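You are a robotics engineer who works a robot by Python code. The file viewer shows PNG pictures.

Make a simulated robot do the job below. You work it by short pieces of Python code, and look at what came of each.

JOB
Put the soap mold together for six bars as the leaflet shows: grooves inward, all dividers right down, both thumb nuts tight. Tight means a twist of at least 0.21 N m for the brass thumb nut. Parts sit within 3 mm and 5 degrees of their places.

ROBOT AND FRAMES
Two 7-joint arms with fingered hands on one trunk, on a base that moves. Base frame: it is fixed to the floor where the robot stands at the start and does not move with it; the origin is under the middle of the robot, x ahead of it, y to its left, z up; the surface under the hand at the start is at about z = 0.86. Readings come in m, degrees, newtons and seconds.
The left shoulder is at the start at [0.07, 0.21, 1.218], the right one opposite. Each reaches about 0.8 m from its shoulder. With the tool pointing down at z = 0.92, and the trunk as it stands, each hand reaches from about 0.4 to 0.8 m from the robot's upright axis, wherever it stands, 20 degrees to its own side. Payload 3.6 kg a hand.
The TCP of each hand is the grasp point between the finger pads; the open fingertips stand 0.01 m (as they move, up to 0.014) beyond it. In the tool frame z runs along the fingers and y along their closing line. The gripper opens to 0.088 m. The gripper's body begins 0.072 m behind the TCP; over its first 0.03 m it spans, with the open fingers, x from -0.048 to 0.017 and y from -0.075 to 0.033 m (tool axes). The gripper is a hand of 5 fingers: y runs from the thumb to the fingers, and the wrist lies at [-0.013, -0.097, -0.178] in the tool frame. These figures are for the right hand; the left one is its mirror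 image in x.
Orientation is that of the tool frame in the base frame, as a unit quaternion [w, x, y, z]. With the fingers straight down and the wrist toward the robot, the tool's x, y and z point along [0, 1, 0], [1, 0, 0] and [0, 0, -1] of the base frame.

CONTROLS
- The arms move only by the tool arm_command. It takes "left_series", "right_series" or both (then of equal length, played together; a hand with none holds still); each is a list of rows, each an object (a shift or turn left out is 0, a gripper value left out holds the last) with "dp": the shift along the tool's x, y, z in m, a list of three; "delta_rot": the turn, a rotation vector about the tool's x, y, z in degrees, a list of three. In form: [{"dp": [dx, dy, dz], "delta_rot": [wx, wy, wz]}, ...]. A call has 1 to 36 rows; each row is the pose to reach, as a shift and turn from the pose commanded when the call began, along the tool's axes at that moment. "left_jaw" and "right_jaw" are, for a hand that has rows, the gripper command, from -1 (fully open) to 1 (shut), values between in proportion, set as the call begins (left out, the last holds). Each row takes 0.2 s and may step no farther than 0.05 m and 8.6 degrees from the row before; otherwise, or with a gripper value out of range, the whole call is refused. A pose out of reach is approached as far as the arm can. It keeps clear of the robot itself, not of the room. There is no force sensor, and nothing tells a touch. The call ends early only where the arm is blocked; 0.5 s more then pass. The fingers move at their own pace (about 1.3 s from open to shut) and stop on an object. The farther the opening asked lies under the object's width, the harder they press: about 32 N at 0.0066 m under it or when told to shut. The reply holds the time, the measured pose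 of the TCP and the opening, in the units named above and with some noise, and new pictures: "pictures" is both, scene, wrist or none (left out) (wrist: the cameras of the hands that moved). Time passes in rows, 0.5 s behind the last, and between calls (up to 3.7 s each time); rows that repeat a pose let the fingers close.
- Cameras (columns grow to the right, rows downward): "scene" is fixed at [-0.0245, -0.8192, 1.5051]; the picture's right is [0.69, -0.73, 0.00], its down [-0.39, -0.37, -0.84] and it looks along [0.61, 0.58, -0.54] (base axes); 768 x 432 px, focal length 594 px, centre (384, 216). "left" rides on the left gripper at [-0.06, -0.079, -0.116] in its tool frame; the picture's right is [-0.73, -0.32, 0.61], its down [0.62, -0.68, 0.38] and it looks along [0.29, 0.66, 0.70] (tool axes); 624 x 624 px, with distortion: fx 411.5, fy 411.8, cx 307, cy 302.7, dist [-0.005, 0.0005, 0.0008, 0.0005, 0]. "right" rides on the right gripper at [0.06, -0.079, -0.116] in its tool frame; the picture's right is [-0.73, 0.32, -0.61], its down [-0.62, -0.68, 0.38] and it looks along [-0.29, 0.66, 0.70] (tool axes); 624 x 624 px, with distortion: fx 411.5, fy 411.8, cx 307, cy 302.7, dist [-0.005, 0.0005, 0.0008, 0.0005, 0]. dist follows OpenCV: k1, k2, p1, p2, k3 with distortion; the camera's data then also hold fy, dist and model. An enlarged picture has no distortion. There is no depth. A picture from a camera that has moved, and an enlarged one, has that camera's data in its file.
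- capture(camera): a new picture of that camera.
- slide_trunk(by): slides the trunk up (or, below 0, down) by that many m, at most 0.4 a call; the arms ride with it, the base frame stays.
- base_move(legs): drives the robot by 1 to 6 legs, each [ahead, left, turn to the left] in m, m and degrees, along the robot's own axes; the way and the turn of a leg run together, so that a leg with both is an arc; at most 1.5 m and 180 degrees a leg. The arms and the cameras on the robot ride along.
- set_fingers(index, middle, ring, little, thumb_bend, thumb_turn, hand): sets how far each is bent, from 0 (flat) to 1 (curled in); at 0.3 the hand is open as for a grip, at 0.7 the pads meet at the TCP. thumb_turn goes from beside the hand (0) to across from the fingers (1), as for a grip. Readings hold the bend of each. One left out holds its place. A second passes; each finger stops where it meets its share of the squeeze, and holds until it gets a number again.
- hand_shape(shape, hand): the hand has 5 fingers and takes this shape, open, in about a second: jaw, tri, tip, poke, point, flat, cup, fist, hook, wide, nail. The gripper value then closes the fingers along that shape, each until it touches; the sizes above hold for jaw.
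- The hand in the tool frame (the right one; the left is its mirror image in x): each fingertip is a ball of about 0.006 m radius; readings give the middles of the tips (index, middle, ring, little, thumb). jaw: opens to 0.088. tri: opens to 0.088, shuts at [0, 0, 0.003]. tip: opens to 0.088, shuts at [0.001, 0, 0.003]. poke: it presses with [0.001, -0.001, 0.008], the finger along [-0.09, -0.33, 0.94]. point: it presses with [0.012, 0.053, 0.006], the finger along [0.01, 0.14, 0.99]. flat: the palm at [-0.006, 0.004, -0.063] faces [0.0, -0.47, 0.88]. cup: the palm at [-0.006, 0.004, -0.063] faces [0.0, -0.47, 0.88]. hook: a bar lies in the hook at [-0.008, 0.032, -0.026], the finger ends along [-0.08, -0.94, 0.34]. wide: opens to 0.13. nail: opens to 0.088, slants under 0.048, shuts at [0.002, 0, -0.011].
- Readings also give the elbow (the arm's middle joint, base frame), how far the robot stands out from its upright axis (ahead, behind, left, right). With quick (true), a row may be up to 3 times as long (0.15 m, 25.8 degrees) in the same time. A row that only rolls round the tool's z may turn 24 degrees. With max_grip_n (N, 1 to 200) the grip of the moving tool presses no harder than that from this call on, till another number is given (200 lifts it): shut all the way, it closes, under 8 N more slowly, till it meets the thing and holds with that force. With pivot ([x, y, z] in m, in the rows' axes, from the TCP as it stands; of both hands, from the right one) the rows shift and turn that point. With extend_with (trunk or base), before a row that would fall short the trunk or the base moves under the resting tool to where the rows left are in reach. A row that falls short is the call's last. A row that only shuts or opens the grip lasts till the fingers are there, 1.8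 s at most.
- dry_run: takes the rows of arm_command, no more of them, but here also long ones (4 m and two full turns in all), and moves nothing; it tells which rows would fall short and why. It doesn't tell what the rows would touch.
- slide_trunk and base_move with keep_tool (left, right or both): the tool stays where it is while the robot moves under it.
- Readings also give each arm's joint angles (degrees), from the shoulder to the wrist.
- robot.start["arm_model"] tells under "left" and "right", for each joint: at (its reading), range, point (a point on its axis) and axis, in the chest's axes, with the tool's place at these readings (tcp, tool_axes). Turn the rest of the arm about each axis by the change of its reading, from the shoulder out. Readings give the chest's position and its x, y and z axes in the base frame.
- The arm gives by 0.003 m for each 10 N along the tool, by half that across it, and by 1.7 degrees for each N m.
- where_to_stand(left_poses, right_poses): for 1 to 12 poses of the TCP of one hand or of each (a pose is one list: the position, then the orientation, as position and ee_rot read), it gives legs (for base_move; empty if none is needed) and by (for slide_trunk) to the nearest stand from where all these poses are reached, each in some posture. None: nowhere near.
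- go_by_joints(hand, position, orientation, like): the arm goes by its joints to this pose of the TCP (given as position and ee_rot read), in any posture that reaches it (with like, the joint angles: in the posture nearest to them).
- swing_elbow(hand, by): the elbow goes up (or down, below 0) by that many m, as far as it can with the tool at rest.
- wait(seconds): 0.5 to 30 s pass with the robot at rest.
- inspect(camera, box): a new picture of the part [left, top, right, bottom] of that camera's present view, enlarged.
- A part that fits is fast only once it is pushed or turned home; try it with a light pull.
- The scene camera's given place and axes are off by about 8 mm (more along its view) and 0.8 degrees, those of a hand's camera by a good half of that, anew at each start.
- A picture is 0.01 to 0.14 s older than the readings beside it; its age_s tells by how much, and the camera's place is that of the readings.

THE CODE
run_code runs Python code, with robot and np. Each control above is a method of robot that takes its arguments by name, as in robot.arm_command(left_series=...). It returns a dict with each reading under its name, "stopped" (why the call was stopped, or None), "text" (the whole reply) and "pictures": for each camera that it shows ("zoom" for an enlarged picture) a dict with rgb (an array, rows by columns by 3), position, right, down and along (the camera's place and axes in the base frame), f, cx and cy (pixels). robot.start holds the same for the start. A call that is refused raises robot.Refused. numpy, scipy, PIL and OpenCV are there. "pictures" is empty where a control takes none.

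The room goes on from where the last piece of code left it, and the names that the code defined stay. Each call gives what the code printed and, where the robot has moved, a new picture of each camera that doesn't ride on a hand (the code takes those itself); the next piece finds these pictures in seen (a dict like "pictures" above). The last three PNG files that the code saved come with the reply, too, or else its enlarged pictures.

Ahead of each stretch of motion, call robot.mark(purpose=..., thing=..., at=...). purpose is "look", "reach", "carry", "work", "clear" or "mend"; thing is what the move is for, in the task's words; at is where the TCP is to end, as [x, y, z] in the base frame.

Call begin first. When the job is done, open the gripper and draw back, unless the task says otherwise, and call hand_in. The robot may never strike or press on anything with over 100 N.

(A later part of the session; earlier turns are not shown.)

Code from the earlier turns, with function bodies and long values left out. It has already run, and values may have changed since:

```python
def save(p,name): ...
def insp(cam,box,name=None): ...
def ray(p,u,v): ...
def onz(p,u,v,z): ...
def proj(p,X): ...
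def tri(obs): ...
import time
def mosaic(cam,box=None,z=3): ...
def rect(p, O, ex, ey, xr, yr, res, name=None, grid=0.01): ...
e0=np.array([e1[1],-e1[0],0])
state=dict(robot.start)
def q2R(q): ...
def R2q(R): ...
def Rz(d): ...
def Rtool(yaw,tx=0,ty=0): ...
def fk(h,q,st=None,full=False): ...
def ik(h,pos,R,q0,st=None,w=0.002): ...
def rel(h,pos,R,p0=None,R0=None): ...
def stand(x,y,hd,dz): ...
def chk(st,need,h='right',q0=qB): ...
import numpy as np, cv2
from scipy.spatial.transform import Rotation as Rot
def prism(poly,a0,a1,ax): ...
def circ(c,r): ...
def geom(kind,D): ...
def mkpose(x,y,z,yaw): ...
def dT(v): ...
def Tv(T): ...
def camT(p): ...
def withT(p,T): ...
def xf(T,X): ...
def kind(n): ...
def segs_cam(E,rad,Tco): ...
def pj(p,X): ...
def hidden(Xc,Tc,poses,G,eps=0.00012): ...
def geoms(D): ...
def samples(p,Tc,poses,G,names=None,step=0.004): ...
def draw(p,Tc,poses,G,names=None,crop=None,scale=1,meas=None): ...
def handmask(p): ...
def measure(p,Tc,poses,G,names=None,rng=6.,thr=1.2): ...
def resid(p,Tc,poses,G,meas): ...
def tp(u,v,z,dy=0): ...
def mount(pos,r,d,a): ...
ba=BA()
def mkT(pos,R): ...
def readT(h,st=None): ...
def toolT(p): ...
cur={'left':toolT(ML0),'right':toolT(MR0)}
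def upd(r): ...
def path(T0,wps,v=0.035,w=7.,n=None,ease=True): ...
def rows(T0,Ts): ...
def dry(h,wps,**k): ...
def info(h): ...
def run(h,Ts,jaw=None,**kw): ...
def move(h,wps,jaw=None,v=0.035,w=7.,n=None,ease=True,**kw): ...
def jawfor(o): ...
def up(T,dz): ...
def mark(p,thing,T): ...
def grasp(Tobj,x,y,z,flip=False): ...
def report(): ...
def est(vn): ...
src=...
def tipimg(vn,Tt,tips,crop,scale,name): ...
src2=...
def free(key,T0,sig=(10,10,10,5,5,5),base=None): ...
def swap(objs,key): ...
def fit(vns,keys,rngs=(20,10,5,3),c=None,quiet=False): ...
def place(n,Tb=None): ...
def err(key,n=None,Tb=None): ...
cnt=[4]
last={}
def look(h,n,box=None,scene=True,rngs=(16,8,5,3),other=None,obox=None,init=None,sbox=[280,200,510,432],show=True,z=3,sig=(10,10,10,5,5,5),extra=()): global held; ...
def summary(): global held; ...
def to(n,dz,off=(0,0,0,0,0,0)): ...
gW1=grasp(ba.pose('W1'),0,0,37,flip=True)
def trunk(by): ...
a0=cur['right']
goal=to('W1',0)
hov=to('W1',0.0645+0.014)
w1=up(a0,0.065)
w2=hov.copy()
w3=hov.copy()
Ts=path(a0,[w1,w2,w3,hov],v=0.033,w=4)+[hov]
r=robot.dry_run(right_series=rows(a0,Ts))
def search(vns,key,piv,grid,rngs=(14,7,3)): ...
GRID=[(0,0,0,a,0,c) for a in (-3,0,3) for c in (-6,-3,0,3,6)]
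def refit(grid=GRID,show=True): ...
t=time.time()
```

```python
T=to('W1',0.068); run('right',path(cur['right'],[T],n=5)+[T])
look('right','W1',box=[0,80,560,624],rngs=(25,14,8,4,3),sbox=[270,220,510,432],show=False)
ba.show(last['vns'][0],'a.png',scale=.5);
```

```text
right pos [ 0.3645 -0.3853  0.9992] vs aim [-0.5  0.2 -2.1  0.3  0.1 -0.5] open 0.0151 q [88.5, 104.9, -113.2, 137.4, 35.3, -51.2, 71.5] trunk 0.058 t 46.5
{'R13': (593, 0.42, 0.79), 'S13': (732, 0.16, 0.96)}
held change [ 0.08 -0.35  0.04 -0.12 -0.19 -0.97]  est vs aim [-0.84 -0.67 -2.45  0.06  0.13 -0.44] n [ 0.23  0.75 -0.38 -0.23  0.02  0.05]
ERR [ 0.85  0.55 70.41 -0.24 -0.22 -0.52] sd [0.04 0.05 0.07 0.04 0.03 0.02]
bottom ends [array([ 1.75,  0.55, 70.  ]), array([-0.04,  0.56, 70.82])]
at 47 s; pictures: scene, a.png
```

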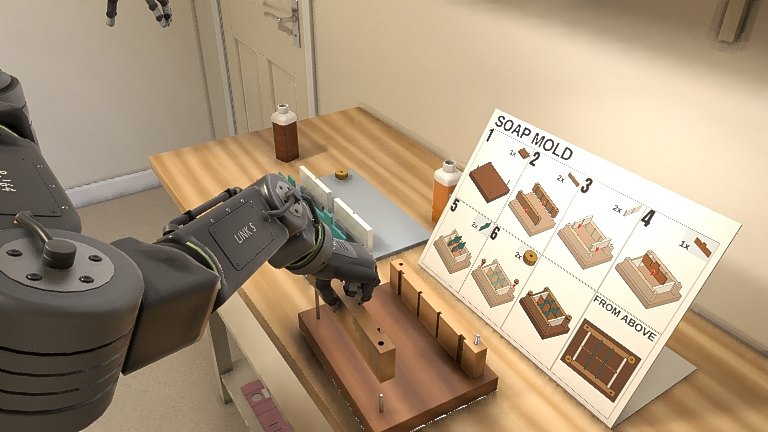

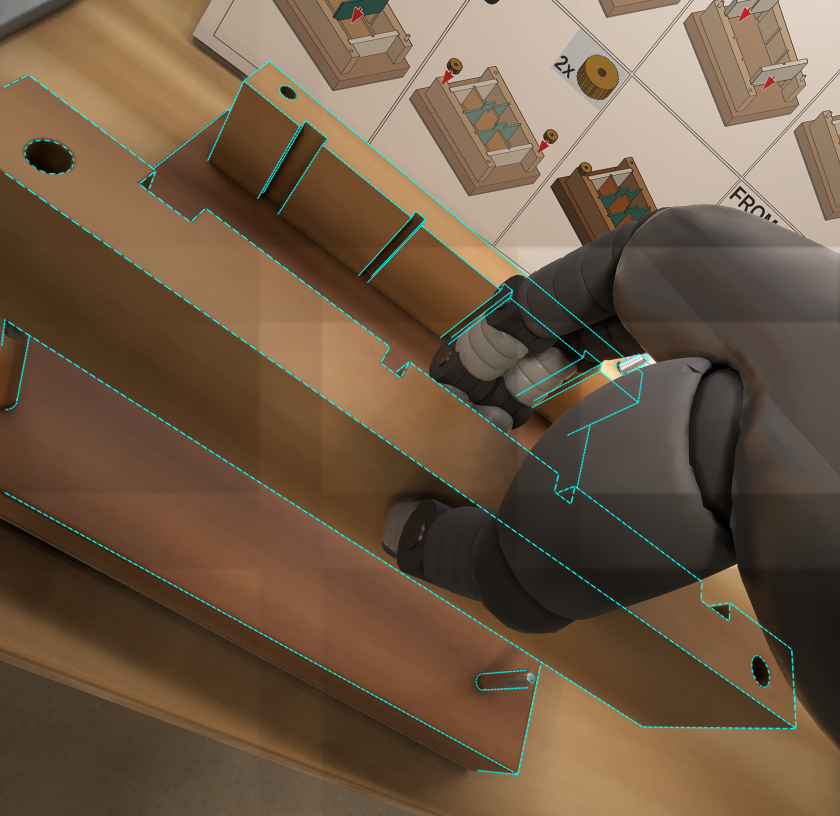

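```python
half=lambda g=0.5: tuple(err(last['key'])*np.array([1,1,0,1,1,1])*(1-g))
T=to('W1',0.057,half(0.6)); run('right',path(cur['right'],[T],n=4))
look('right','W1',box=[0,80,560,624],rngs=(25,14,8,4,3),sbox=[270,220,510,432],show=False)
ba.show(last['vns'][0],'a.png',scale=.5);
```

```text
right pos [ 0.3635 -0.384   0.9866] vs aim [ 0.9 -0.8 -0.5  0.3  0.1  0.3] open 0.0151 q [87.5, 103.5, -115.5, 136.4, 31.4, -50.0, 74.7] trunk 0.058 t 47.7
{'R14': (573, 0.41, 0.79), 'S14': (723, 0.15, 0.98)}
held change [ 0.03 -0.16  0.    0.01 -0.14 -0.38]  est vs aim [ 1.03 -0.99  0.36  0.05  0.11  0.32] n [ 0.57 -0.4   0.85 -0.32  0.03  0.14]
ERR [ 1.39 -1.07 56.68 -0.21 -0.3  -0.91] sd [0.04 0.05 0.07 0.04 0.04 0.02]
bottom ends [array([ 2.94, -1.08, 56.33]), array([-0.16, -1.06, 57.03])]
at 48 s; pictures: scene, a.png
```

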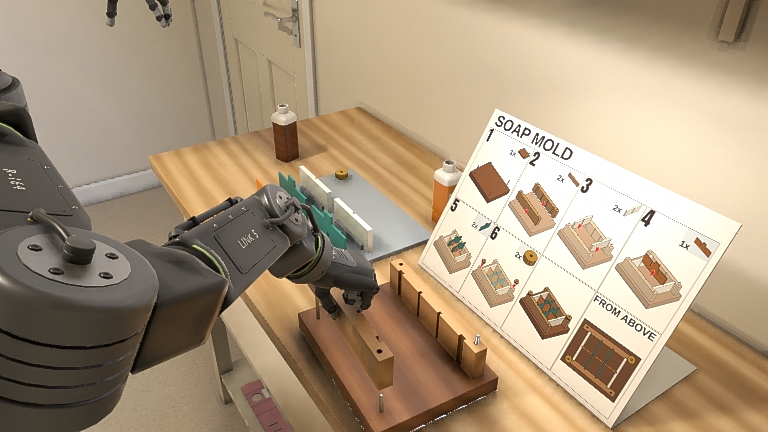

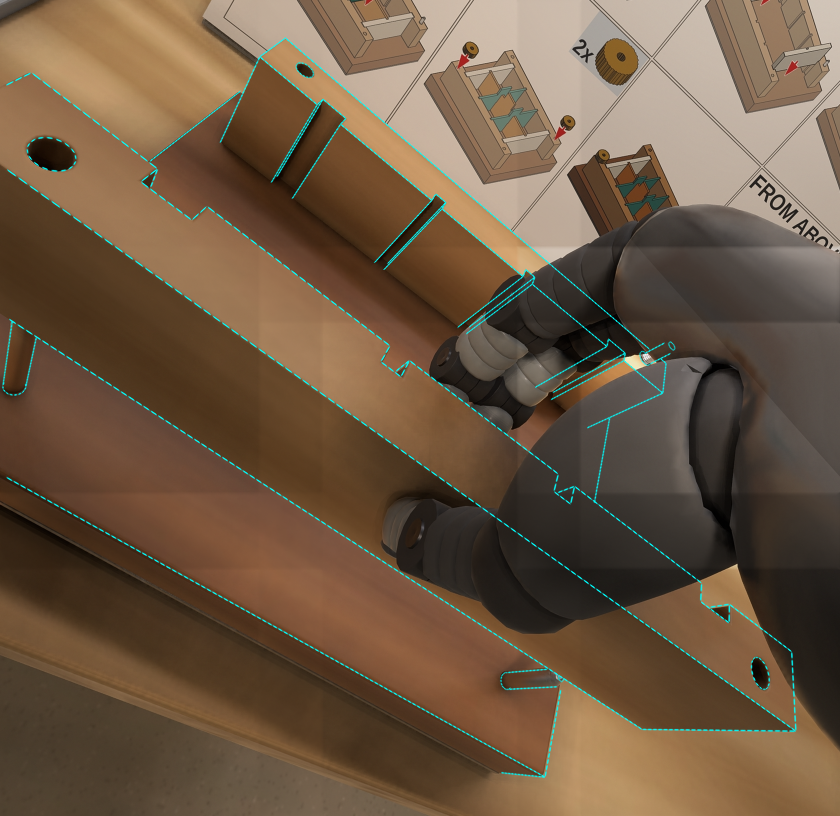

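```python
T=to('W1',0.033); run('right',path(cur['right'],[T],n=5))
look('right','W1',box=[0,80,560,624],rngs=(25,14,8,4,3),sbox=[270,220,510,432],show=False)
ba.show(last['vns'][1],'a.png');
```

```text
right pos [ 0.365  -0.3854  0.9634] vs aim [-0.   0.8 -1.3  0.3 -0.1 -0.2] open 0.0151 q [86.0, 101.0, -119.0, 133.7, 25.4, -46.8, 78.7] trunk 0.058 t 49.2
{'R15': (519, 0.38, 0.79), 'S15': (704, 0.16, 0.97)}
held change [ 0.05 -0.48 -0.01 -0.7  -0.09 -0.11]  est vs aim [ 0.01  0.96 -0.77 -0.   -0.16  0.  ] n [ 0.65  0.34  0.51 -0.18 -0.07  0.05]
ERR [-0.89 -0.34 33.79 -0.55 -0.08 -0.12] sd [0.04 0.05 0.08 0.04 0.04 0.02]
bottom ends [array([-0.68, -0.34, 32.86]), array([-1.1 , -0.34, 34.73])]
at 49 s; pictures: scene, a.png
```

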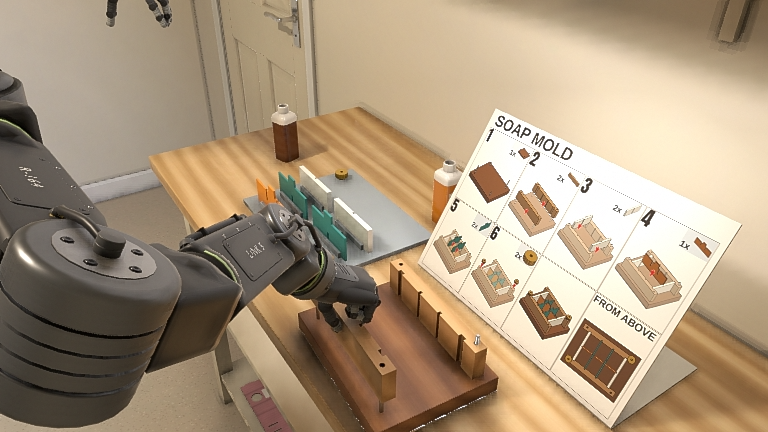

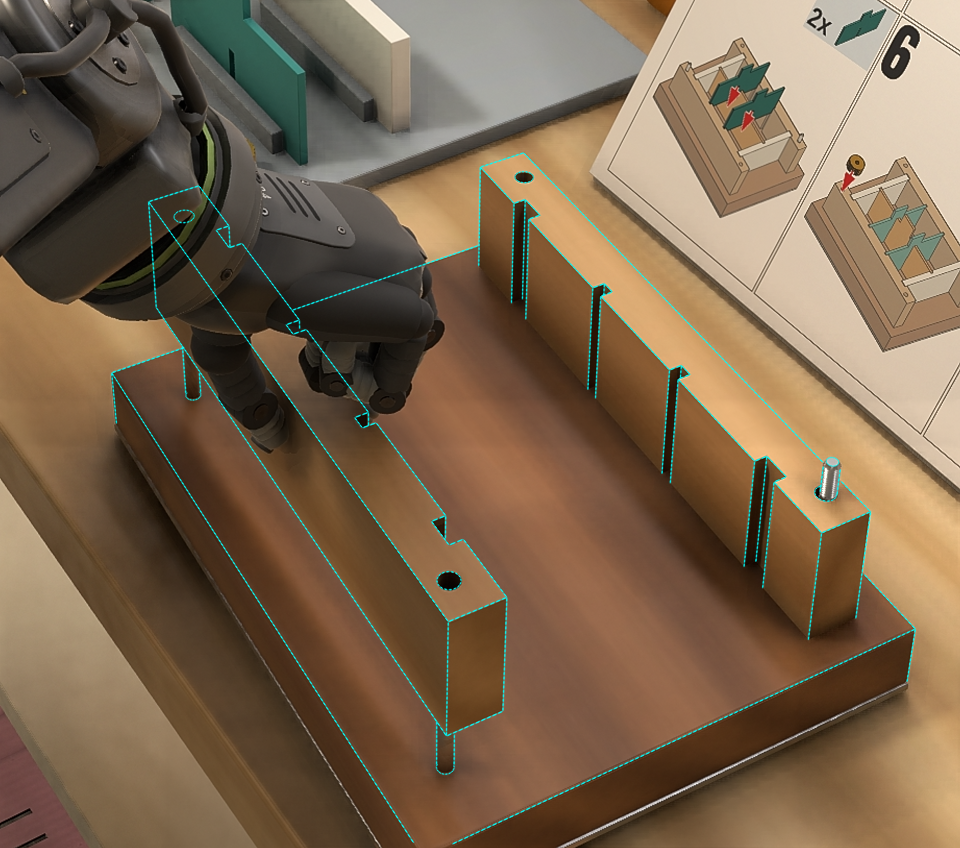

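```python
mark('work','second side wall',to('W1',0))
T1=to('W1',0.022,(0,0,0,0.3,0,0)); T=to('W1',-0.002,(0.7,-0.2,0,0.7,0,0)); run('right',path(cur['right'],[T1,T],n=8))
look('right','W1',box=[0,80,560,624],rngs=(25,14,8,4,3),sbox=[270,220,510,432],show=False)
ba.show(last['vns'][1],'a.png');
```

```text
right pos [ 0.365  -0.384   0.9287] vs aim [ 0.6  1.1 -1.6  0.  -0.1 -0.5] open 0.015 q [82.9, 95.8, -124.2, 129.9, 14.0, -45.1, 89.0] trunk 0.062 t 51.1
{'R16': (406, 0.46, 0.83), 'S16': (628, 0.16, 0.97)}
held change [ 0.   -0.58  0.29 -0.48 -0.5  -0.52]  est vs aim [-0.77  0.58 -1.05 -0.27 -0.1  -0.31] n [ 0.25  0.03  0.48 -0.24 -0.13  0.15]
ERR [-0.03  0.09 -0.68  0.33 -0.22 -0.23] sd [0.09 0.05 0.09 0.05 0.08 0.04]
bottom ends [array([ 0.35,  0.08, -0.12]), array([-0.42,  0.09, -1.24])]
at 51 s; pictures: scene, a.png
```

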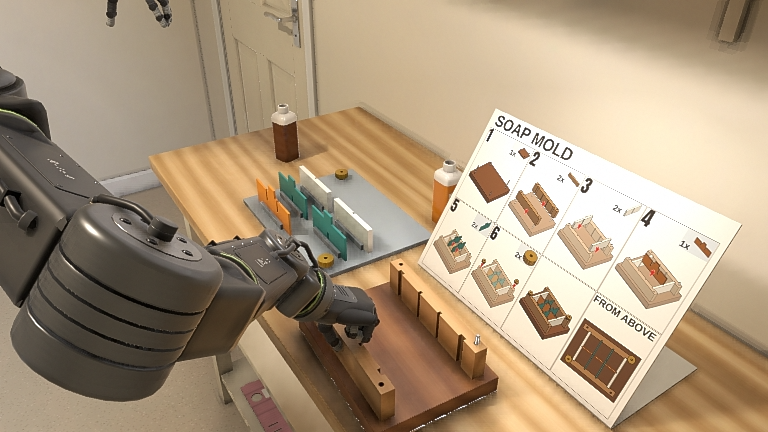

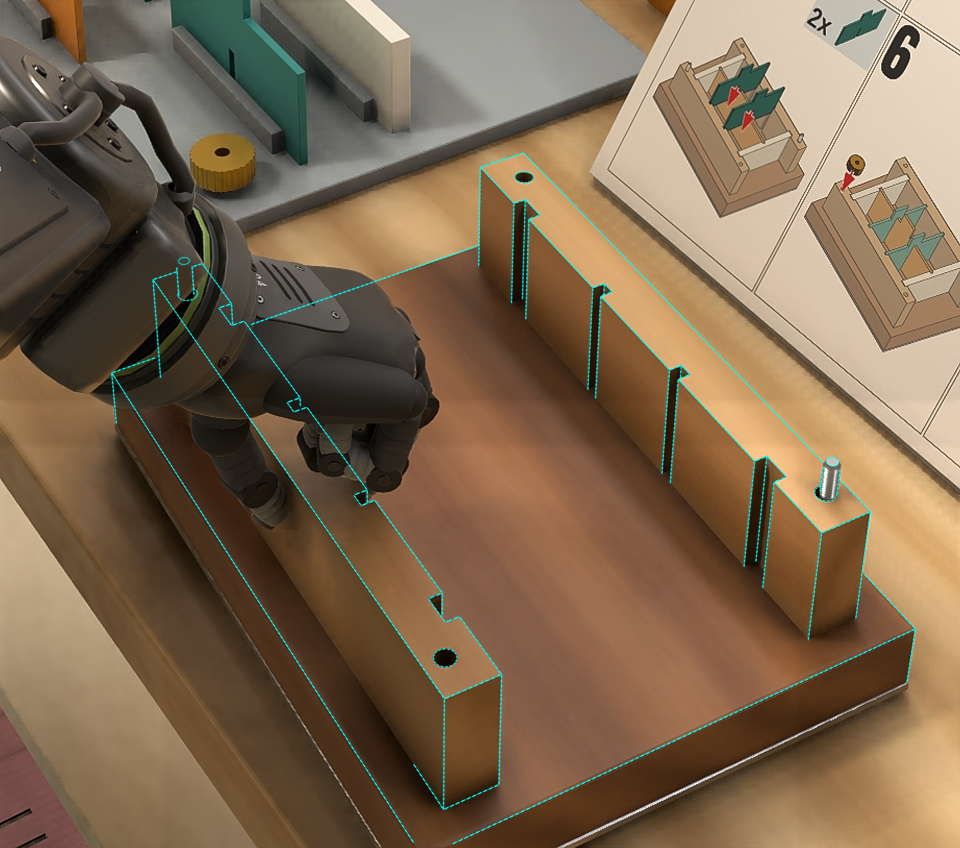

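```python
a0=cur['right']
gP2=grasp(ba.pose('P2'),0,0,39); pre=up(gP2,0.04)
w1=up(a0,0.055); w2=up(pre,0.035); w2[:3,3]+=(a0[:3,3]-pre[:3,3])*np.array([.15,.15,0])
Ts=path(a0,[w1,w2,pre],v=0.036)+[pre]; r=robot.dry_run(right_series=rows(a0,Ts)); print(len(Ts),r['text'].split('\n')[0])
mark('clear','second side wall',w1)
run('right',[a0],jaw=jawfor(0.034))
mark('reach','end plate',gP2)
run('right',Ts)
def lookfix(h,objs,box=None,rngs=(16,8,4,3),name='a.png',scale=.5):
    cnt[0]+=1; vn=h[0].upper()+str(cnt[0]); ba.add(vn,mosaic(h,box,3),objs); fit([vn],['n:'+vn],rngs)
    print(vn,'est vs aim',np.round(Tv(np.linalg.inv(cur[h])@est(vn)),2),'n',np.round(ba.v['n:'+vn],2)); cur[h]=est(vn)
    if name: ba.show(vn,name,scale=scale)
    return vn
TR=['P1','P2','G1','G2','O','N1','N2','T']
free('W1@set',place('W1'),sig=(1,1,.3,.05,.05,.5))
ba.add('S17',mosaic('scene',[230,130,510,432],4),TR+['B','W2@set','W1@set'])
fit(['S17'],['f:W2@set','f:W1@set'],(5,3)); print(err('W2@set'),err('W1@set'))
vn=lookfix('right',TR); ba.show('S17','b.png');
```

```text
15 every row is in reach
right pos [ 0.3652 -0.3854  0.9266] vs aim [ 0.   1.1  1.6  0.4  0.1 -0.2] open 0.0328 q [82.7, 95.6, -124.4, 129.7, 13.7, -45.0, 89.3] trunk 0.062 t 52.5
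right pos [ 0.6006 -0.1448  0.949 ] vs aim [-1.2 -0.1 -0.1  0.3  0.1  0.1] open 0.0333 q [81.7, 33.2, -105.7, 90.4, 42.8, -64.1, 89.7] trunk 0.061 t 56.7
{'S17': (1673, 0.16, 0.93)}
[-0.1111  1.182  -0.344  -0.007   0.016  -0.0436] [ 0.2596 -0.2321 -0.1195  0.0093 -0.0318  0.0045]
{'R17': (310, 0.52, 0.72)}
R17 est vs aim [-1.62 -1.36 -0.83  0.06 -0.01  0.08] n [ 0.43 -0.73  1.52 -0.15 -0.11  0.1 ]
at 57 s; pictures: scene, a.png, b.png
```

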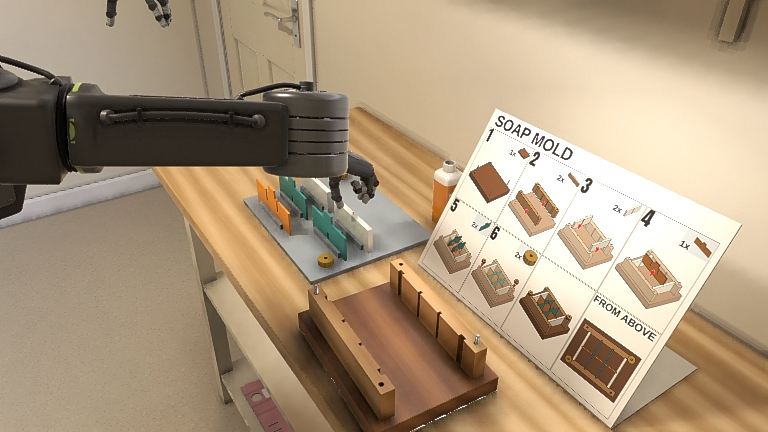

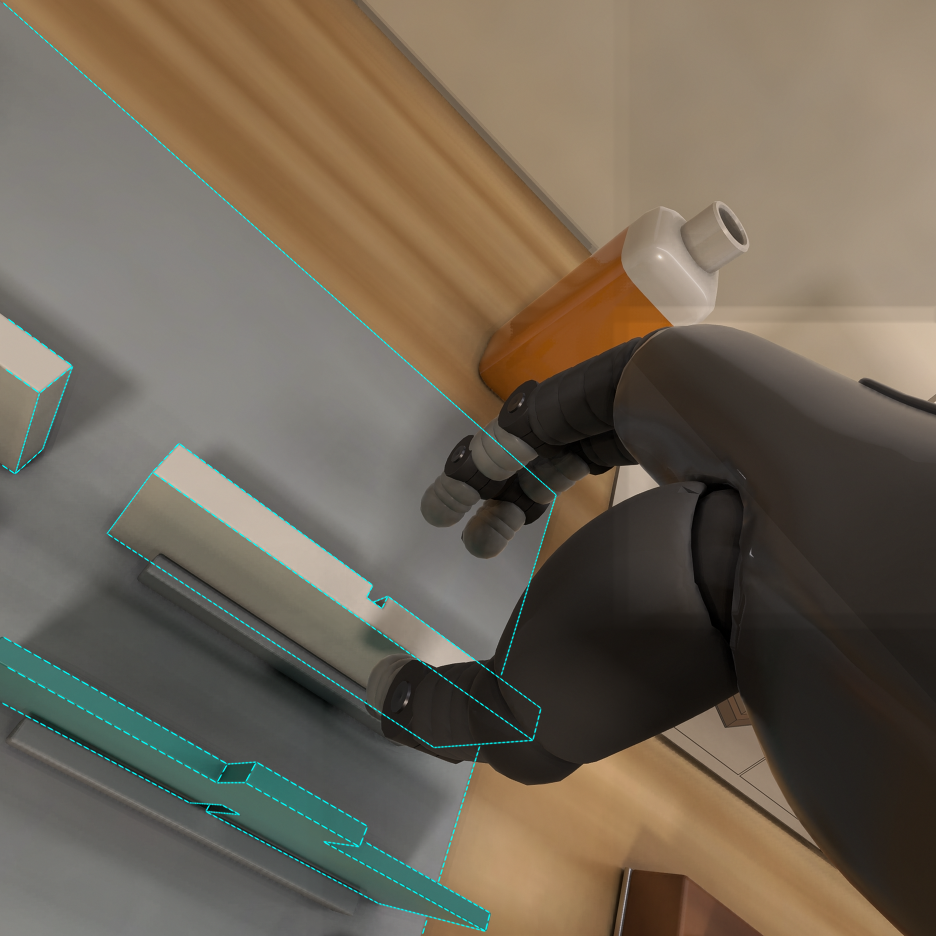

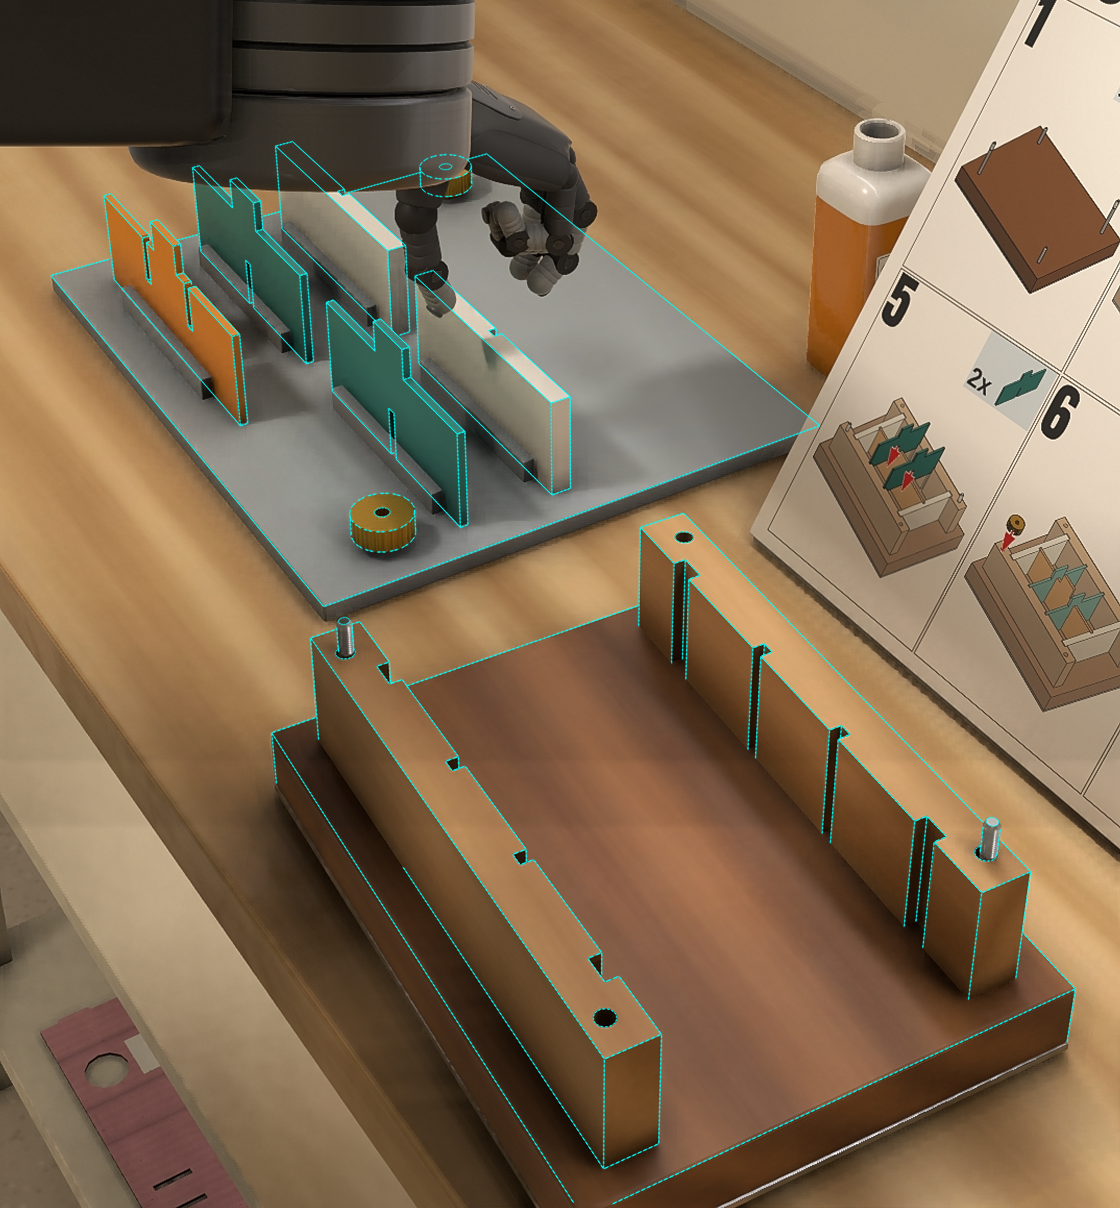

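```python
t=time.time()
for k in ('W1@set','W2@set'):
    T=ba.pose(k); n=k[:2]; Tb=ba.pose('B'); rel_=np.linalg.inv(Tb)@place(n); d=Tv(np.linalg.inv(place(n))@T)
    ba.attach[k]=('B',rel_); ba.set('f:'+k,[d[0],d[1],0,0,0,d[5]],[1,1,.02,.01,.01,.5],mu=np.zeros(6))
src2=src2.replace("(k[:2] in('o:','f:') and k[2:] not in V['objs'])","(k[:2] in('o:','f:') and k[2:] not in V['objs'])")
# bottom edges that lie on a support must not be hidden by it
src=src.replace("B=[(-x,x,-y,y,-g('bt'),0)]","B=[(-x,x,-y,y,-g('bt'),-0.6)]").replace("B=[(-x,x,-y,y,-g('tt'),0)]","B=[(-x,x,-y,y,-g('tt'),-0.6)]"); exec(src)
vs=['L0','R0','S0','R1','L2','R2','S2','R4','S4','R7','S7','R12','S12','R14','S14','R17','S17']
ba.views['R3']['use']=None
keys=[k for k in ba.v if k[:2] in('d:','o:','m:') or k in('zT','zB')]+['n:'+v for v in vs]+sorted({'f:'+o for v in vs for o in ba.views[v]['objs'] if '@' in o})
for rng in (4,3):
    ba.remeasure(vs,rng); print(ba.solve(vs,keys,2,c=0.7))
report(); print(time.time()-t); print(err('W2@set'),err('W1@set'))
```

```text
{'L0': (1255, 0.19, 0.92), 'R0': (670, 0.19, 0.87), 'S0': (1332, 0.17, 0.94), 'R1': (551, 0.22, 0.94), 'L2': (1438, 0.32, 0.88), 'R2': (559, 0.31, 0.85), 'S2': (1887, 0.16, 0.94), 'R4': (347, 0.23, 0.9), 'S4': (586, 0.17, 0.97), 'R7': (298, 0.21, 0.91), 'S7': (586, 0.16, 0.94), 'R12': (561, 0.32, 0.89), 'S12': (794, 0.18, 0.96), 'R14': (629, 0.38, 0.84), 'S14': (785, 0.18, 0.97), 'R17': (310, 0.37, 0.8), 'S17': (1766, 0.18, 0.93)}
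{'L0': (1223, 0.18, 0.94), 'R0': (666, 0.19, 0.93), 'S0': (1333, 0.17, 0.94), 'R1': (547, 0.21, 0.95), 'L2': (1419, 0.31, 0.89), 'R2': (555, 0.31, 0.86), 'S2': (1883, 0.16, 0.95), 'R4': (342, 0.22, 0.91), 'S4': (587, 0.16, 0.98), 'R7': (294, 0.2, 0.91), 'S7': (575, 0.15, 0.95), 'R12': (555, 0.31, 0.9), 'S12': (793, 0.18, 0.96), 'R14': (625, 0.37, 0.86), 'S14': (785, 0.17, 0.98), 'R17': (311, 0.35, 0.84), 'S17': (1763, 0.18, 0.94)}
{'Lw': 111.74, 'Tw': 9.84, 'H': 49.75, 'hy': 98.0, 'hx': 2.01, 'hr': 3.62, 'gw': 79.99, 'ww': 5.62, 'gn': 25.46, 'wn': 2.7, 'gd': 5.05, 'Lp': 63.84, 'Tp': 4.91, 'Hp': 49.83, 'pw': 2.8, 'pd': 3.98, 'Lg': 63.68, 'Tg': 1.93, 'Hg': 50.17, 'tw': 13.81, 'th': 16.0, 'Lo': 77.92, 'Ho': 50.23, 'sw': 2.55, 'sh': 25.73, 'bx': 94.29, 'by': 124.36, 'bt': 26.0, 'px': 72.0, 'pr': 2.76, 'pl': 64.5, 'ps': 30.42, 'nr': 14.02, 'nh': 16.32, 'nhr': 3.32, 'tx': 129.52, 'ty': 159.75, 'tt': 6.0, 'ptl': 1.98, 'pts': 1.23, 'nk': 5.45}
zT [870.33] [0.92]
zB [892.36] [0.91]
o:W2 [656.68 -61.52 -13.87] [0.72 0.74 0.08]
o:W1 [ 723.96 -111.22  165.15] [0.75 0.74 0.08]
o:P1 [638.88   7.3  -14.04] [0.74 0.77 0.08]
o:P2 [ 601.11 -143.94  -14.06] [0.69 0.72 0.08]
o:G1 [590.41  19.55 -14.04] [0.73 0.78 0.08]
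o:G2 [ 552.53 -131.73  -14.14] [0.68 0.73 0.08]
o:O [537.58  14.25 -14.04] [0.72 0.78 0.08]
o:N1 [738.53  37.17 -14.08] [0.81 0.81 0.01]
o:N2 [ 504.4  -177.02   -0.  ] [0.67 0.73 0.01]
o:T [621.32 -68.93 -14.  ] [0.71 0.74 0.08]
o:B [ 430.82 -405.21  -16.92] [0.73 0.78 0.08]
m:scene [ 1.74  4.03 -4.19  0.36 -0.27 -0.66] [1.51 0.79 1.29 0.01 0.07 0.04]
m:left [-2.5   0.08 -3.25  0.01  0.37 -0.2 ] [1.02 0.86 1.17 0.1  0.09 0.1 ]
m:right [ 2.25 -4.4   6.78 -0.39  0.25 -0.12] [0.4  0.36 1.19 0.06 0.05 0.07]
n:L0 [ 0.09 -0.46  0.23  0.08 -0.01  0.03] [0.69 0.65 0.57 0.08 0.08 0.08]
n:R0 [-0.32 -0.29 -0.37 -0.04 -0.03  0.03] [0.38 0.37 0.34 0.05 0.05 0.04]
n:R1 [ 0.43  0.51  0.21  0.06 -0.04 -0.13] [0.29 0.3  0.32 0.05 0.05 0.04]
n:R2 [-0.16  0.09  0.24  0.1   0.07 -0.1 ] [0.47 0.46 0.3  0.05 0.05 0.04]
n:L2 [ 0.02  0.46 -0.39 -0.06 -0.03 -0.02] [0.68 0.66 0.57 0.08 0.08 0.08]
f:W2@4 [-1.59 -1.8  -0.99 -2.49  0.65  2.21] [0.87 0.61 0.9  0.04 0.05 0.08]
n:R4 [-0.23 -0.39  0.34  0.09  0.07 -0.02] [0.34 0.34 0.3  0.05 0.06 0.05]
n:R7 [-0.4   1.53 -0.51 -0.02  0.06  0.04] [0.34 0.34 0.3  0.07 0.06 0.05]
f:W2@7 [ 0.46 -0.89 -0.2  -0.53  0.04 -0.22] [0.87 0.62 0.9  0.05 0.06 0.08]
f:W2@set [-0.23  0.72  0.03 -0.   -0.   -0.05] [0.1  0.03 0.02 0.01 0.01 0.02]
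n:R12 [ 0.45 -0.07 -0.33  0.01 -0.07  0.04] [0.35 0.34 0.29 0.05 0.05 0.04]
f:W1@12 [ 0.65 -0.1  -0.04  0.04  0.4   0.  ] [0.82 0.72 0.89 0.04 0.04 0.08]
n:R14 [ 0.58 -0.58  0.06 -0.15  0.04  0.1 ] [0.35 0.34 0.29 0.05 0.05 0.04]
f:W1@14 [ 0.42 -0.2  -0.04 -0.03  0.1  -0.42] [0.88 0.66 0.89 0.04 0.04 0.08]
f:W1@set [ 0.33 -0.17  0.   -0.   -0.    0.01] [0.1  0.09 0.02 0.01 0.01 0.03]
n:R17 [ 0.15 -0.69  0.74 -0.02 -0.13  0.08] [0.39 0.38 0.31 0.05 0.05 0.05]
22.22742486000061
[-0.3057  0.7222  0.0339 -0.005  -0.0044 -0.049 ] [ 0.2591 -0.1729  0.0007 -0.0005 -0.0031  0.0133]
at 57 s; pictures: none, as the robot has not moved
```

```python
SET={'W1':'W1@set','W2':'W2@set'}
def place(n,Tb=None):
    Tb=ba.pose('B') if Tb is None else Tb; D=ba.D(); w=(D['px']-D['hx'])*1e-3
    if n=='W2': return Tb@mkpose(w,0,0,0)
    if n=='W1': return Tb@mkpose(-w,0,0,180)
    if n=='N1': return Tb@mkpose(-D['px']*1e-3,D['hy']*1e-3,0.05,0)
    if n=='N2': return Tb@mkpose(D['px']*1e-3,-D['hy']*1e-3,0.05,0)
    if n=='O':
        if 'P1' in SET and 'P2' in SET:
            a=xf(ba.pose(SET['P1']),np.array([.001,0,0])); b=xf(ba.pose(SET['P2']),np.array([.001,0,0])); d=a-b; m=(a+b)/2
            return mkpose(m[0],m[1],Tb[2,3],np.degrees(np.arctan2(d[1],d[0]))-90)
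        return Tb
    y={'P1':D['gw'],'P2':-D['gw'],'G1':D['gn'],'G2':-D['gn']}[n]*1e-3
    a=xf(ba.pose(SET['W2']),np.array([-.005,y,0])); b=xf(ba.pose(SET['W1']),np.array([-.005,-y,0])); d=a-b; m=(a+b)/2
    return mkpose(m[0],m[1],Tb[2,3],np.degrees(np.arctan2(d[1],d[0]))+(-90 if n=='P1' else 90))
cur['right']=est('R17'); gP2=grasp(ba.pose('P2'),0,0,39)
mark('reach','end plate',gP2)
move('right',[gP2],v=0.016)
run('right',[gP2],jaw=1,max_grip_n=15); print(state['right_fingertips'])
held=np.linalg.inv(gP2)@ba.pose('P2')
FIX=TR; look('right','P2',box=[0,80,560,624],rngs=(25,14,8,4,3),sbox=[230,130,510,300])
print('moved in rack',Tv(np.linalg.inv(ba.pose('P2'))@ba.pose(last['key'])))
```

```text
right pos [ 0.6032 -0.1425  0.9086] vs aim [1.9 1.7 0.7 0.3 0.1 0.1] open 0.0333 q [77.7, 30.3, -107.5, 84.7, 39.6, -60.1, 91.6] trunk 0.06 t 57.8
right pos [ 0.6035 -0.1426  0.9086] vs aim [1.9 2.  0.7 0.3 0.1 0.2] open 0.0016 q [77.7, 30.3, -107.5, 84.7, 39.5, -60.1, 91.7] trunk 0.06 t 59.5
[[0.0106, 0.004, 0.004], [-0.0075, 0.006, 0.0034], [-0.0206, -0.0066, -0.0486], [-0.0309, -0.0067, -0.0531], [0.0006, -0.0112, 0.0034]]
{'R18': (209, 0.41, 0.73), 'S18': (833, 0.19, 0.92)}
held change [-0.12 -0.47  2.24 -0.35  0.68  1.07]  est vs aim [0.95 1.39 1.46 0.14 0.04 0.09] n [ 1.24 -1.33 -0.36 -0.04 -0.1  -0.05]
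ERR [379.24 -89.98 -21.26   0.38   0.89 -86.41] sd [0.11 0.08 0.18 0.18 0.21 0.12]
bottom ends [array([ 443.11, -149.97,  -21.59]), array([315.37, -29.98, -20.92])]
moved in rack [ 1.1806  0.5065  0.78   -0.3046  0.8244  0.9753]
at 59 s; pictures: scene, a.png, b.png
```

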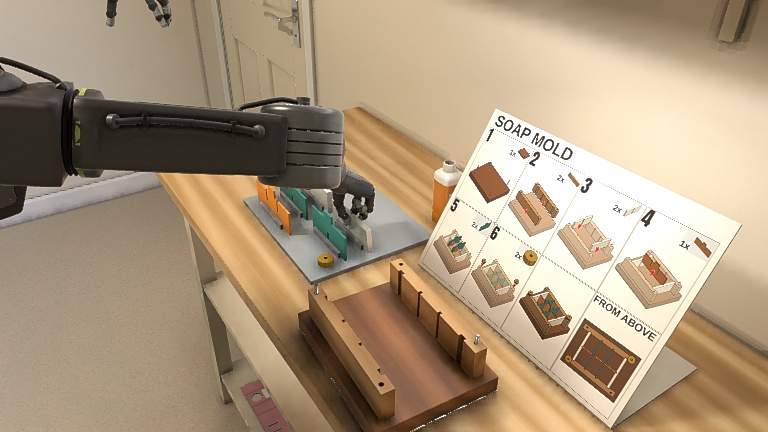

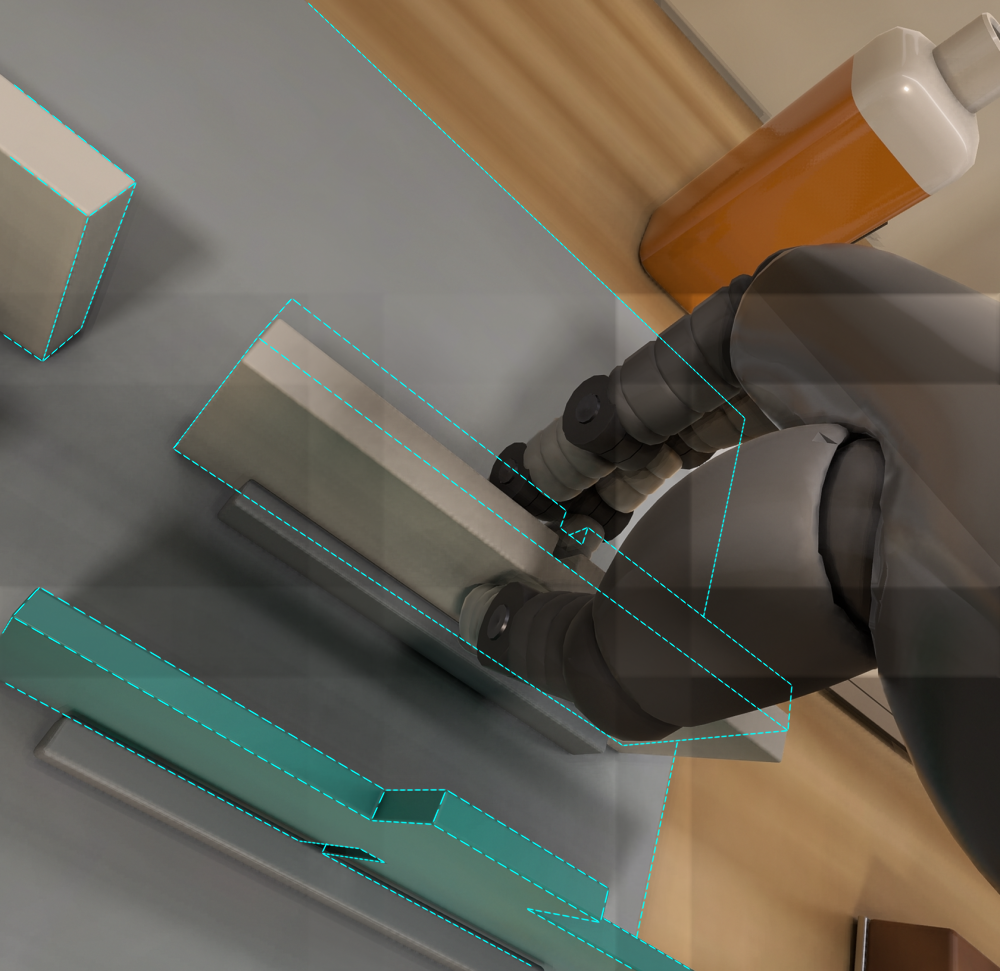

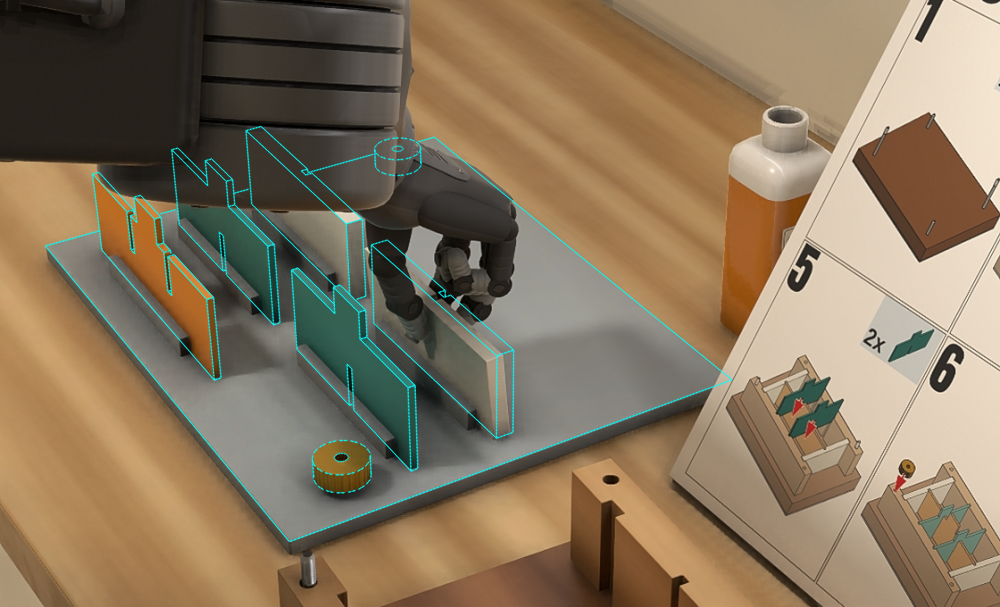

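```python
search(last['vns'],last['key'],ba.pose('P2')[:3,3],[(x,0,z,0,b,c) for x in (-1,1) for z in (-0.5,) for b in (-9,-7,-5,-3) for c in (-2,0,2)])
fit(last['vns'],last['keys'],(6,4,3)); summary()
print('moved in rack',Tv(np.linalg.inv(ba.pose('P2'))@ba.pose(last['key'])))
for t in [state['right_fingertips'][i] for i in (0,1,4)]: print(xf(np.linalg.inv(held),np.array(t))*1e3)
ba.show(last['vn'],'a.png',scale=.6);
```

```text
search best 118 (1, 0, -0.5, 0, -7, 0)
{'R18': (253, 0.34, 0.74), 'S18': (857, 0.19, 0.93)}
held change [-0.69 -0.14 -0.1   0.18 -5.67 -0.8 ]  est vs aim [-0.   -0.   -0.02  0.   -0.01 -0.  ] n [ 1.24 -1.33 -0.38 -0.04 -0.11 -0.05]
ERR [379.05 -89.29 -21.32  -3.76  -3.8  -87.14] sd [0.06 0.06 0.12 0.11 0.07 0.05]
bottom ends [array([ 442.98, -150.16,  -21.43]), array([315.13, -28.42, -21.22])]
moved in rack [ 0.4879  0.3494  0.7113 -0.087  -4.8403  0.1907]
[ 7.7006 11.1252 32.3338]
[ 9.6546 -6.9856 32.7246]
[-7.4396  1.1972 34.2337]
at 59 s; pictures: a.png
```

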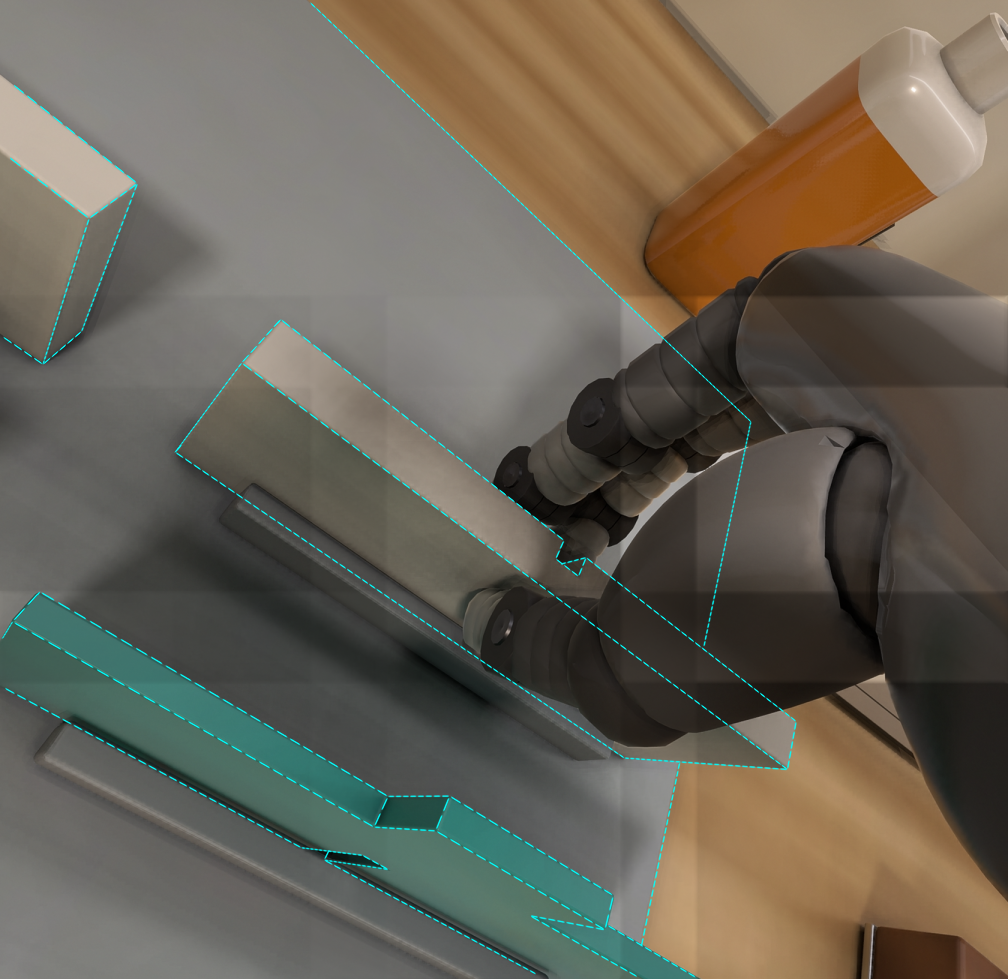

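```python
a0=cur['right']
held_m=held.copy(); held=np.linalg.inv(gP2)@ba.pose('P2')@dT([-1.5,0,0,0,-2,0])
goal=to('P2',0); hov=to('P2',0.05+0.016)
w1=up(a0,0.06); w1[:3,3]+=-e0*0.003
def between(A,B,t,z=None,tr=None):
    T=np.eye(4); T[:3,3]=A[:3,3]+(B[:3,3]-A[:3,3])*t
    T[:3,:3]=A[:3,:3]@Rot.from_rotvec(Rot.from_matrix(A[:3,:3].T@B[:3,:3]).as_rotvec()*(t if tr is None else tr)).as_matrix()
    if z is not None: T[2,3]=z
    return T
Ts=path(a0,[w1,between(a0,hov,.2,1.012,.15),between(a0,hov,.85,1.014,.9),hov],v=0.035,w=7)+[hov]
r=robot.dry_run(right_series=rows(a0,Ts)); print(len(Ts),r['text'].split('\n')[0])
if 'every row' in r['text']:
    mark('carry','end plate',goal)
    run('right',Ts); print(state['right_fingertips'])
    FIX=['B','W2@set','W1@set']
    look('right','P2',box=[0,0,624,624],rngs=(25,14,8,4,3),sbox=[270,220,510,432],show=False)
    GR=[(0,0,0,0,b,c) for b in (-6,-3,0,3,6) for c in (-4,0,4)]
    refit(GR)
```

```text
19 every row is in reach
right pos [ 0.4124 -0.4762  0.9944] vs aim [-3.4  3.5  2.8 -0.5  0.1 -0.1] open 0.0026 q [84.1, 85.2, -102.9, 80.4, 130.5, -68.3, -92.1] trunk 0.061 t 64.4
[[0.0065, 0.0046, 0.0041], [-0.01, 0.0067, 0.0033], [-0.0212, -0.0037, -0.0556], [-0.031, -0.0053, -0.0587], [-0.0029, -0.0108, 0.0017]]
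{'R19': (707, 0.51, 0.69), 'S19': (700, 0.19, 0.92)}
held change [-4.26 -3.39  2.41 -0.75  6.56  6.93]  est vs aim [-2.63  3.32  2.52 -0.68  0.28 -0.1 ] n [-0.5  -0.04 -0.08 -0.16  0.25 -0.07]
ERR [-0.59 -5.85 65.68 -0.51  5.86  7.03] sd [0.05 0.06 0.09 0.07 0.05 0.04]
bottom ends [array([-8.44, -6.33, 65.51]), array([ 7.26, -5.36, 65.85])]
search best 197 (0, 0, 0, 0, -6, 0)
{'R19': (717, 0.46, 0.77), 'S19': (700, 0.19, 0.94)}
held change [ 0.14 -0.39 -0.32  0.12  0.07  0.06]  est vs aim [ 0.08  0.08  0.01  0.01 -0.05  0.  ] n [-0.42  0.04 -0.07 -0.14  0.2  -0.06]
ERR [-0.36 -6.18 65.34 -0.44  5.95  7.08] sd [0.05 0.04 0.07 0.05 0.05 0.04]
bottom ends [array([-8.25, -6.67, 65.26]), array([ 7.54, -5.69, 65.42])]
at 64 s; pictures: scene, a.png, b.png
```

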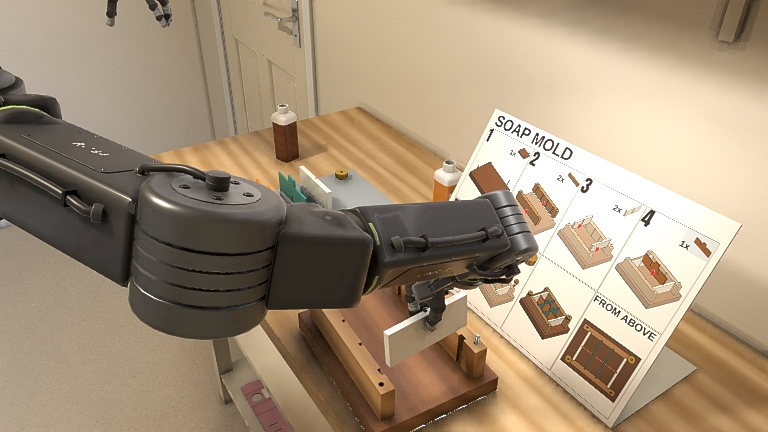

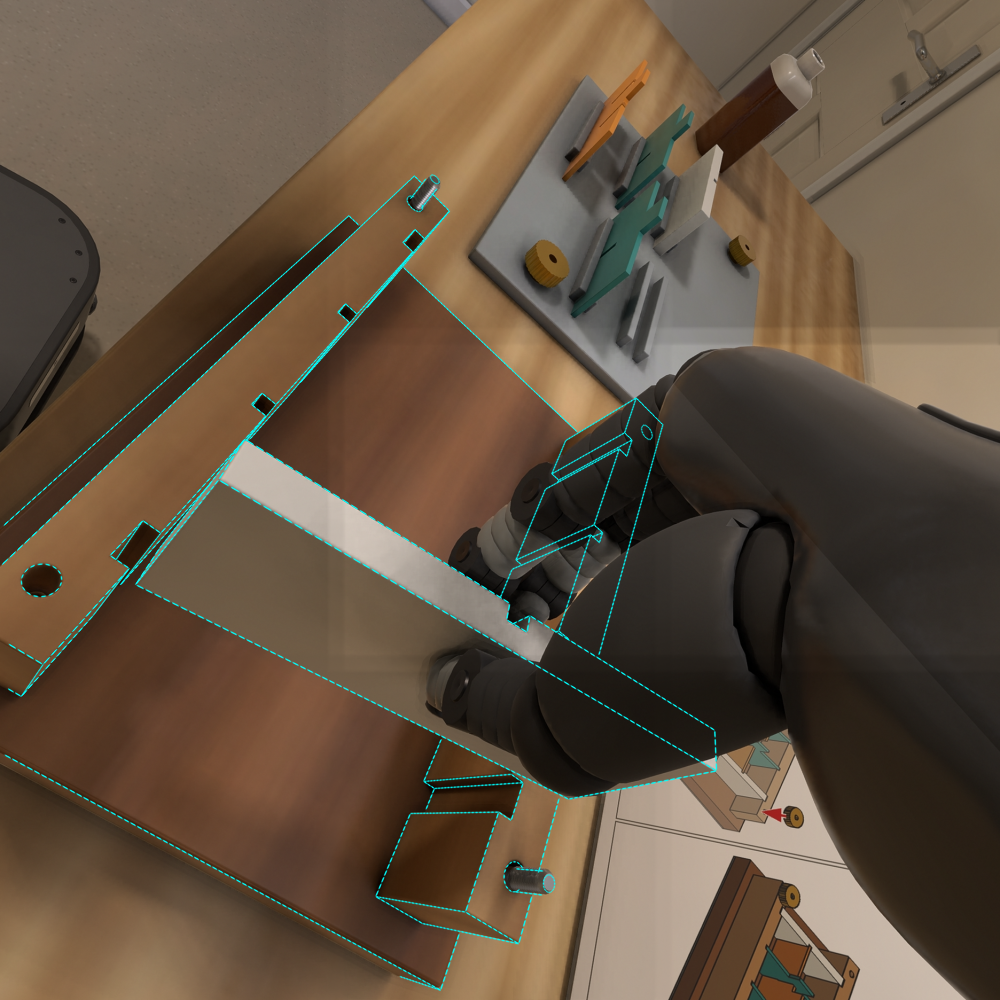

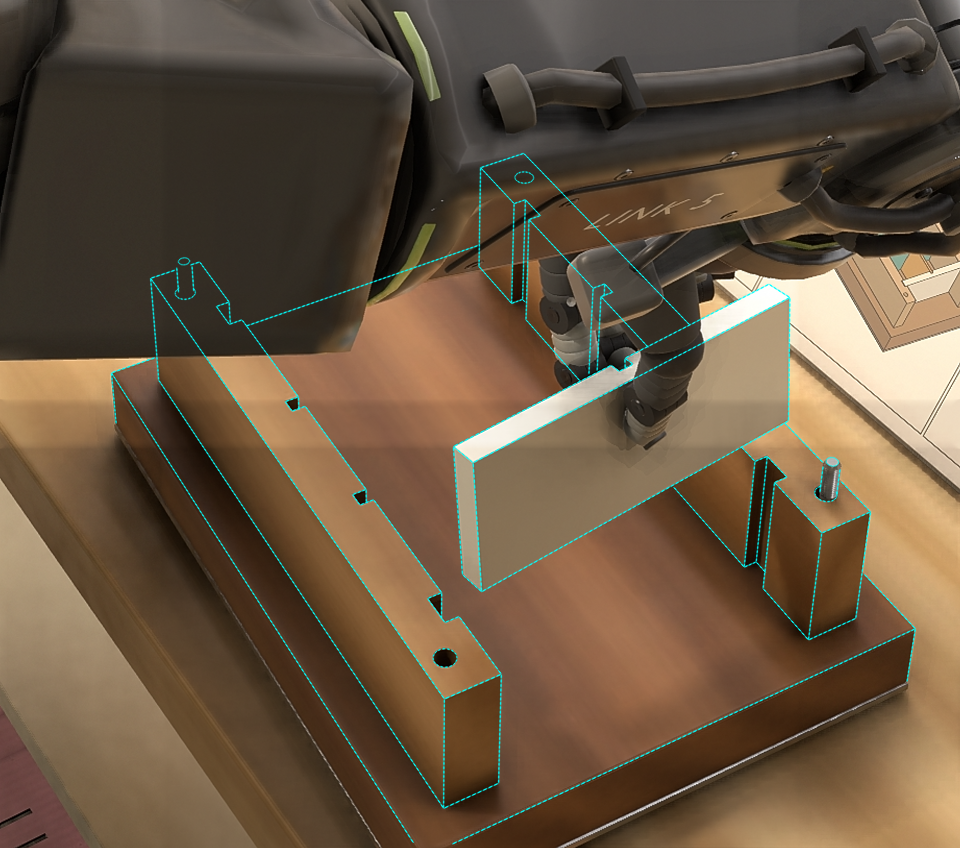

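```python
T=to('P2',0.055); run('right',path(cur['right'],[T],n=5)+[T])
SB=[300,270,510,432]
look('right','P2',box=[0,100,500,624],rngs=(25,14,8,4,3),sbox=SB,show=False)
ba.show(last['vns'][1],'a.png');
```

```text
right pos [ 0.4042 -0.4789  0.9856] vs aim [ 0.8 -1.8 -0.9  0.2 -0.2  0. ] open 0.0022 q [80.8, 87.8, -103.9, 79.9, 139.4, -63.9, -94.6] trunk 0.061 t 66.1
{'R20': (605, 0.59, 0.69), 'S20': (549, 0.2, 0.92)}
held change [ 0.05  0.86 -0.32  1.19  0.27  6.11]  est vs aim [ 2.63 -2.45 -0.4  -0.03 -0.24 -0.07] n [ 0.46 -0.69  0.78 -0.2  -0.01  0.03]
ERR [-2.09  3.6  54.93  0.94  0.28  6.16] sd [0.08 0.05 0.15 0.07 0.07 0.06]
bottom ends [array([-8.95,  3.22, 56.  ]), array([ 4.78,  3.98, 53.87])]
at 66 s; pictures: scene, a.png
```

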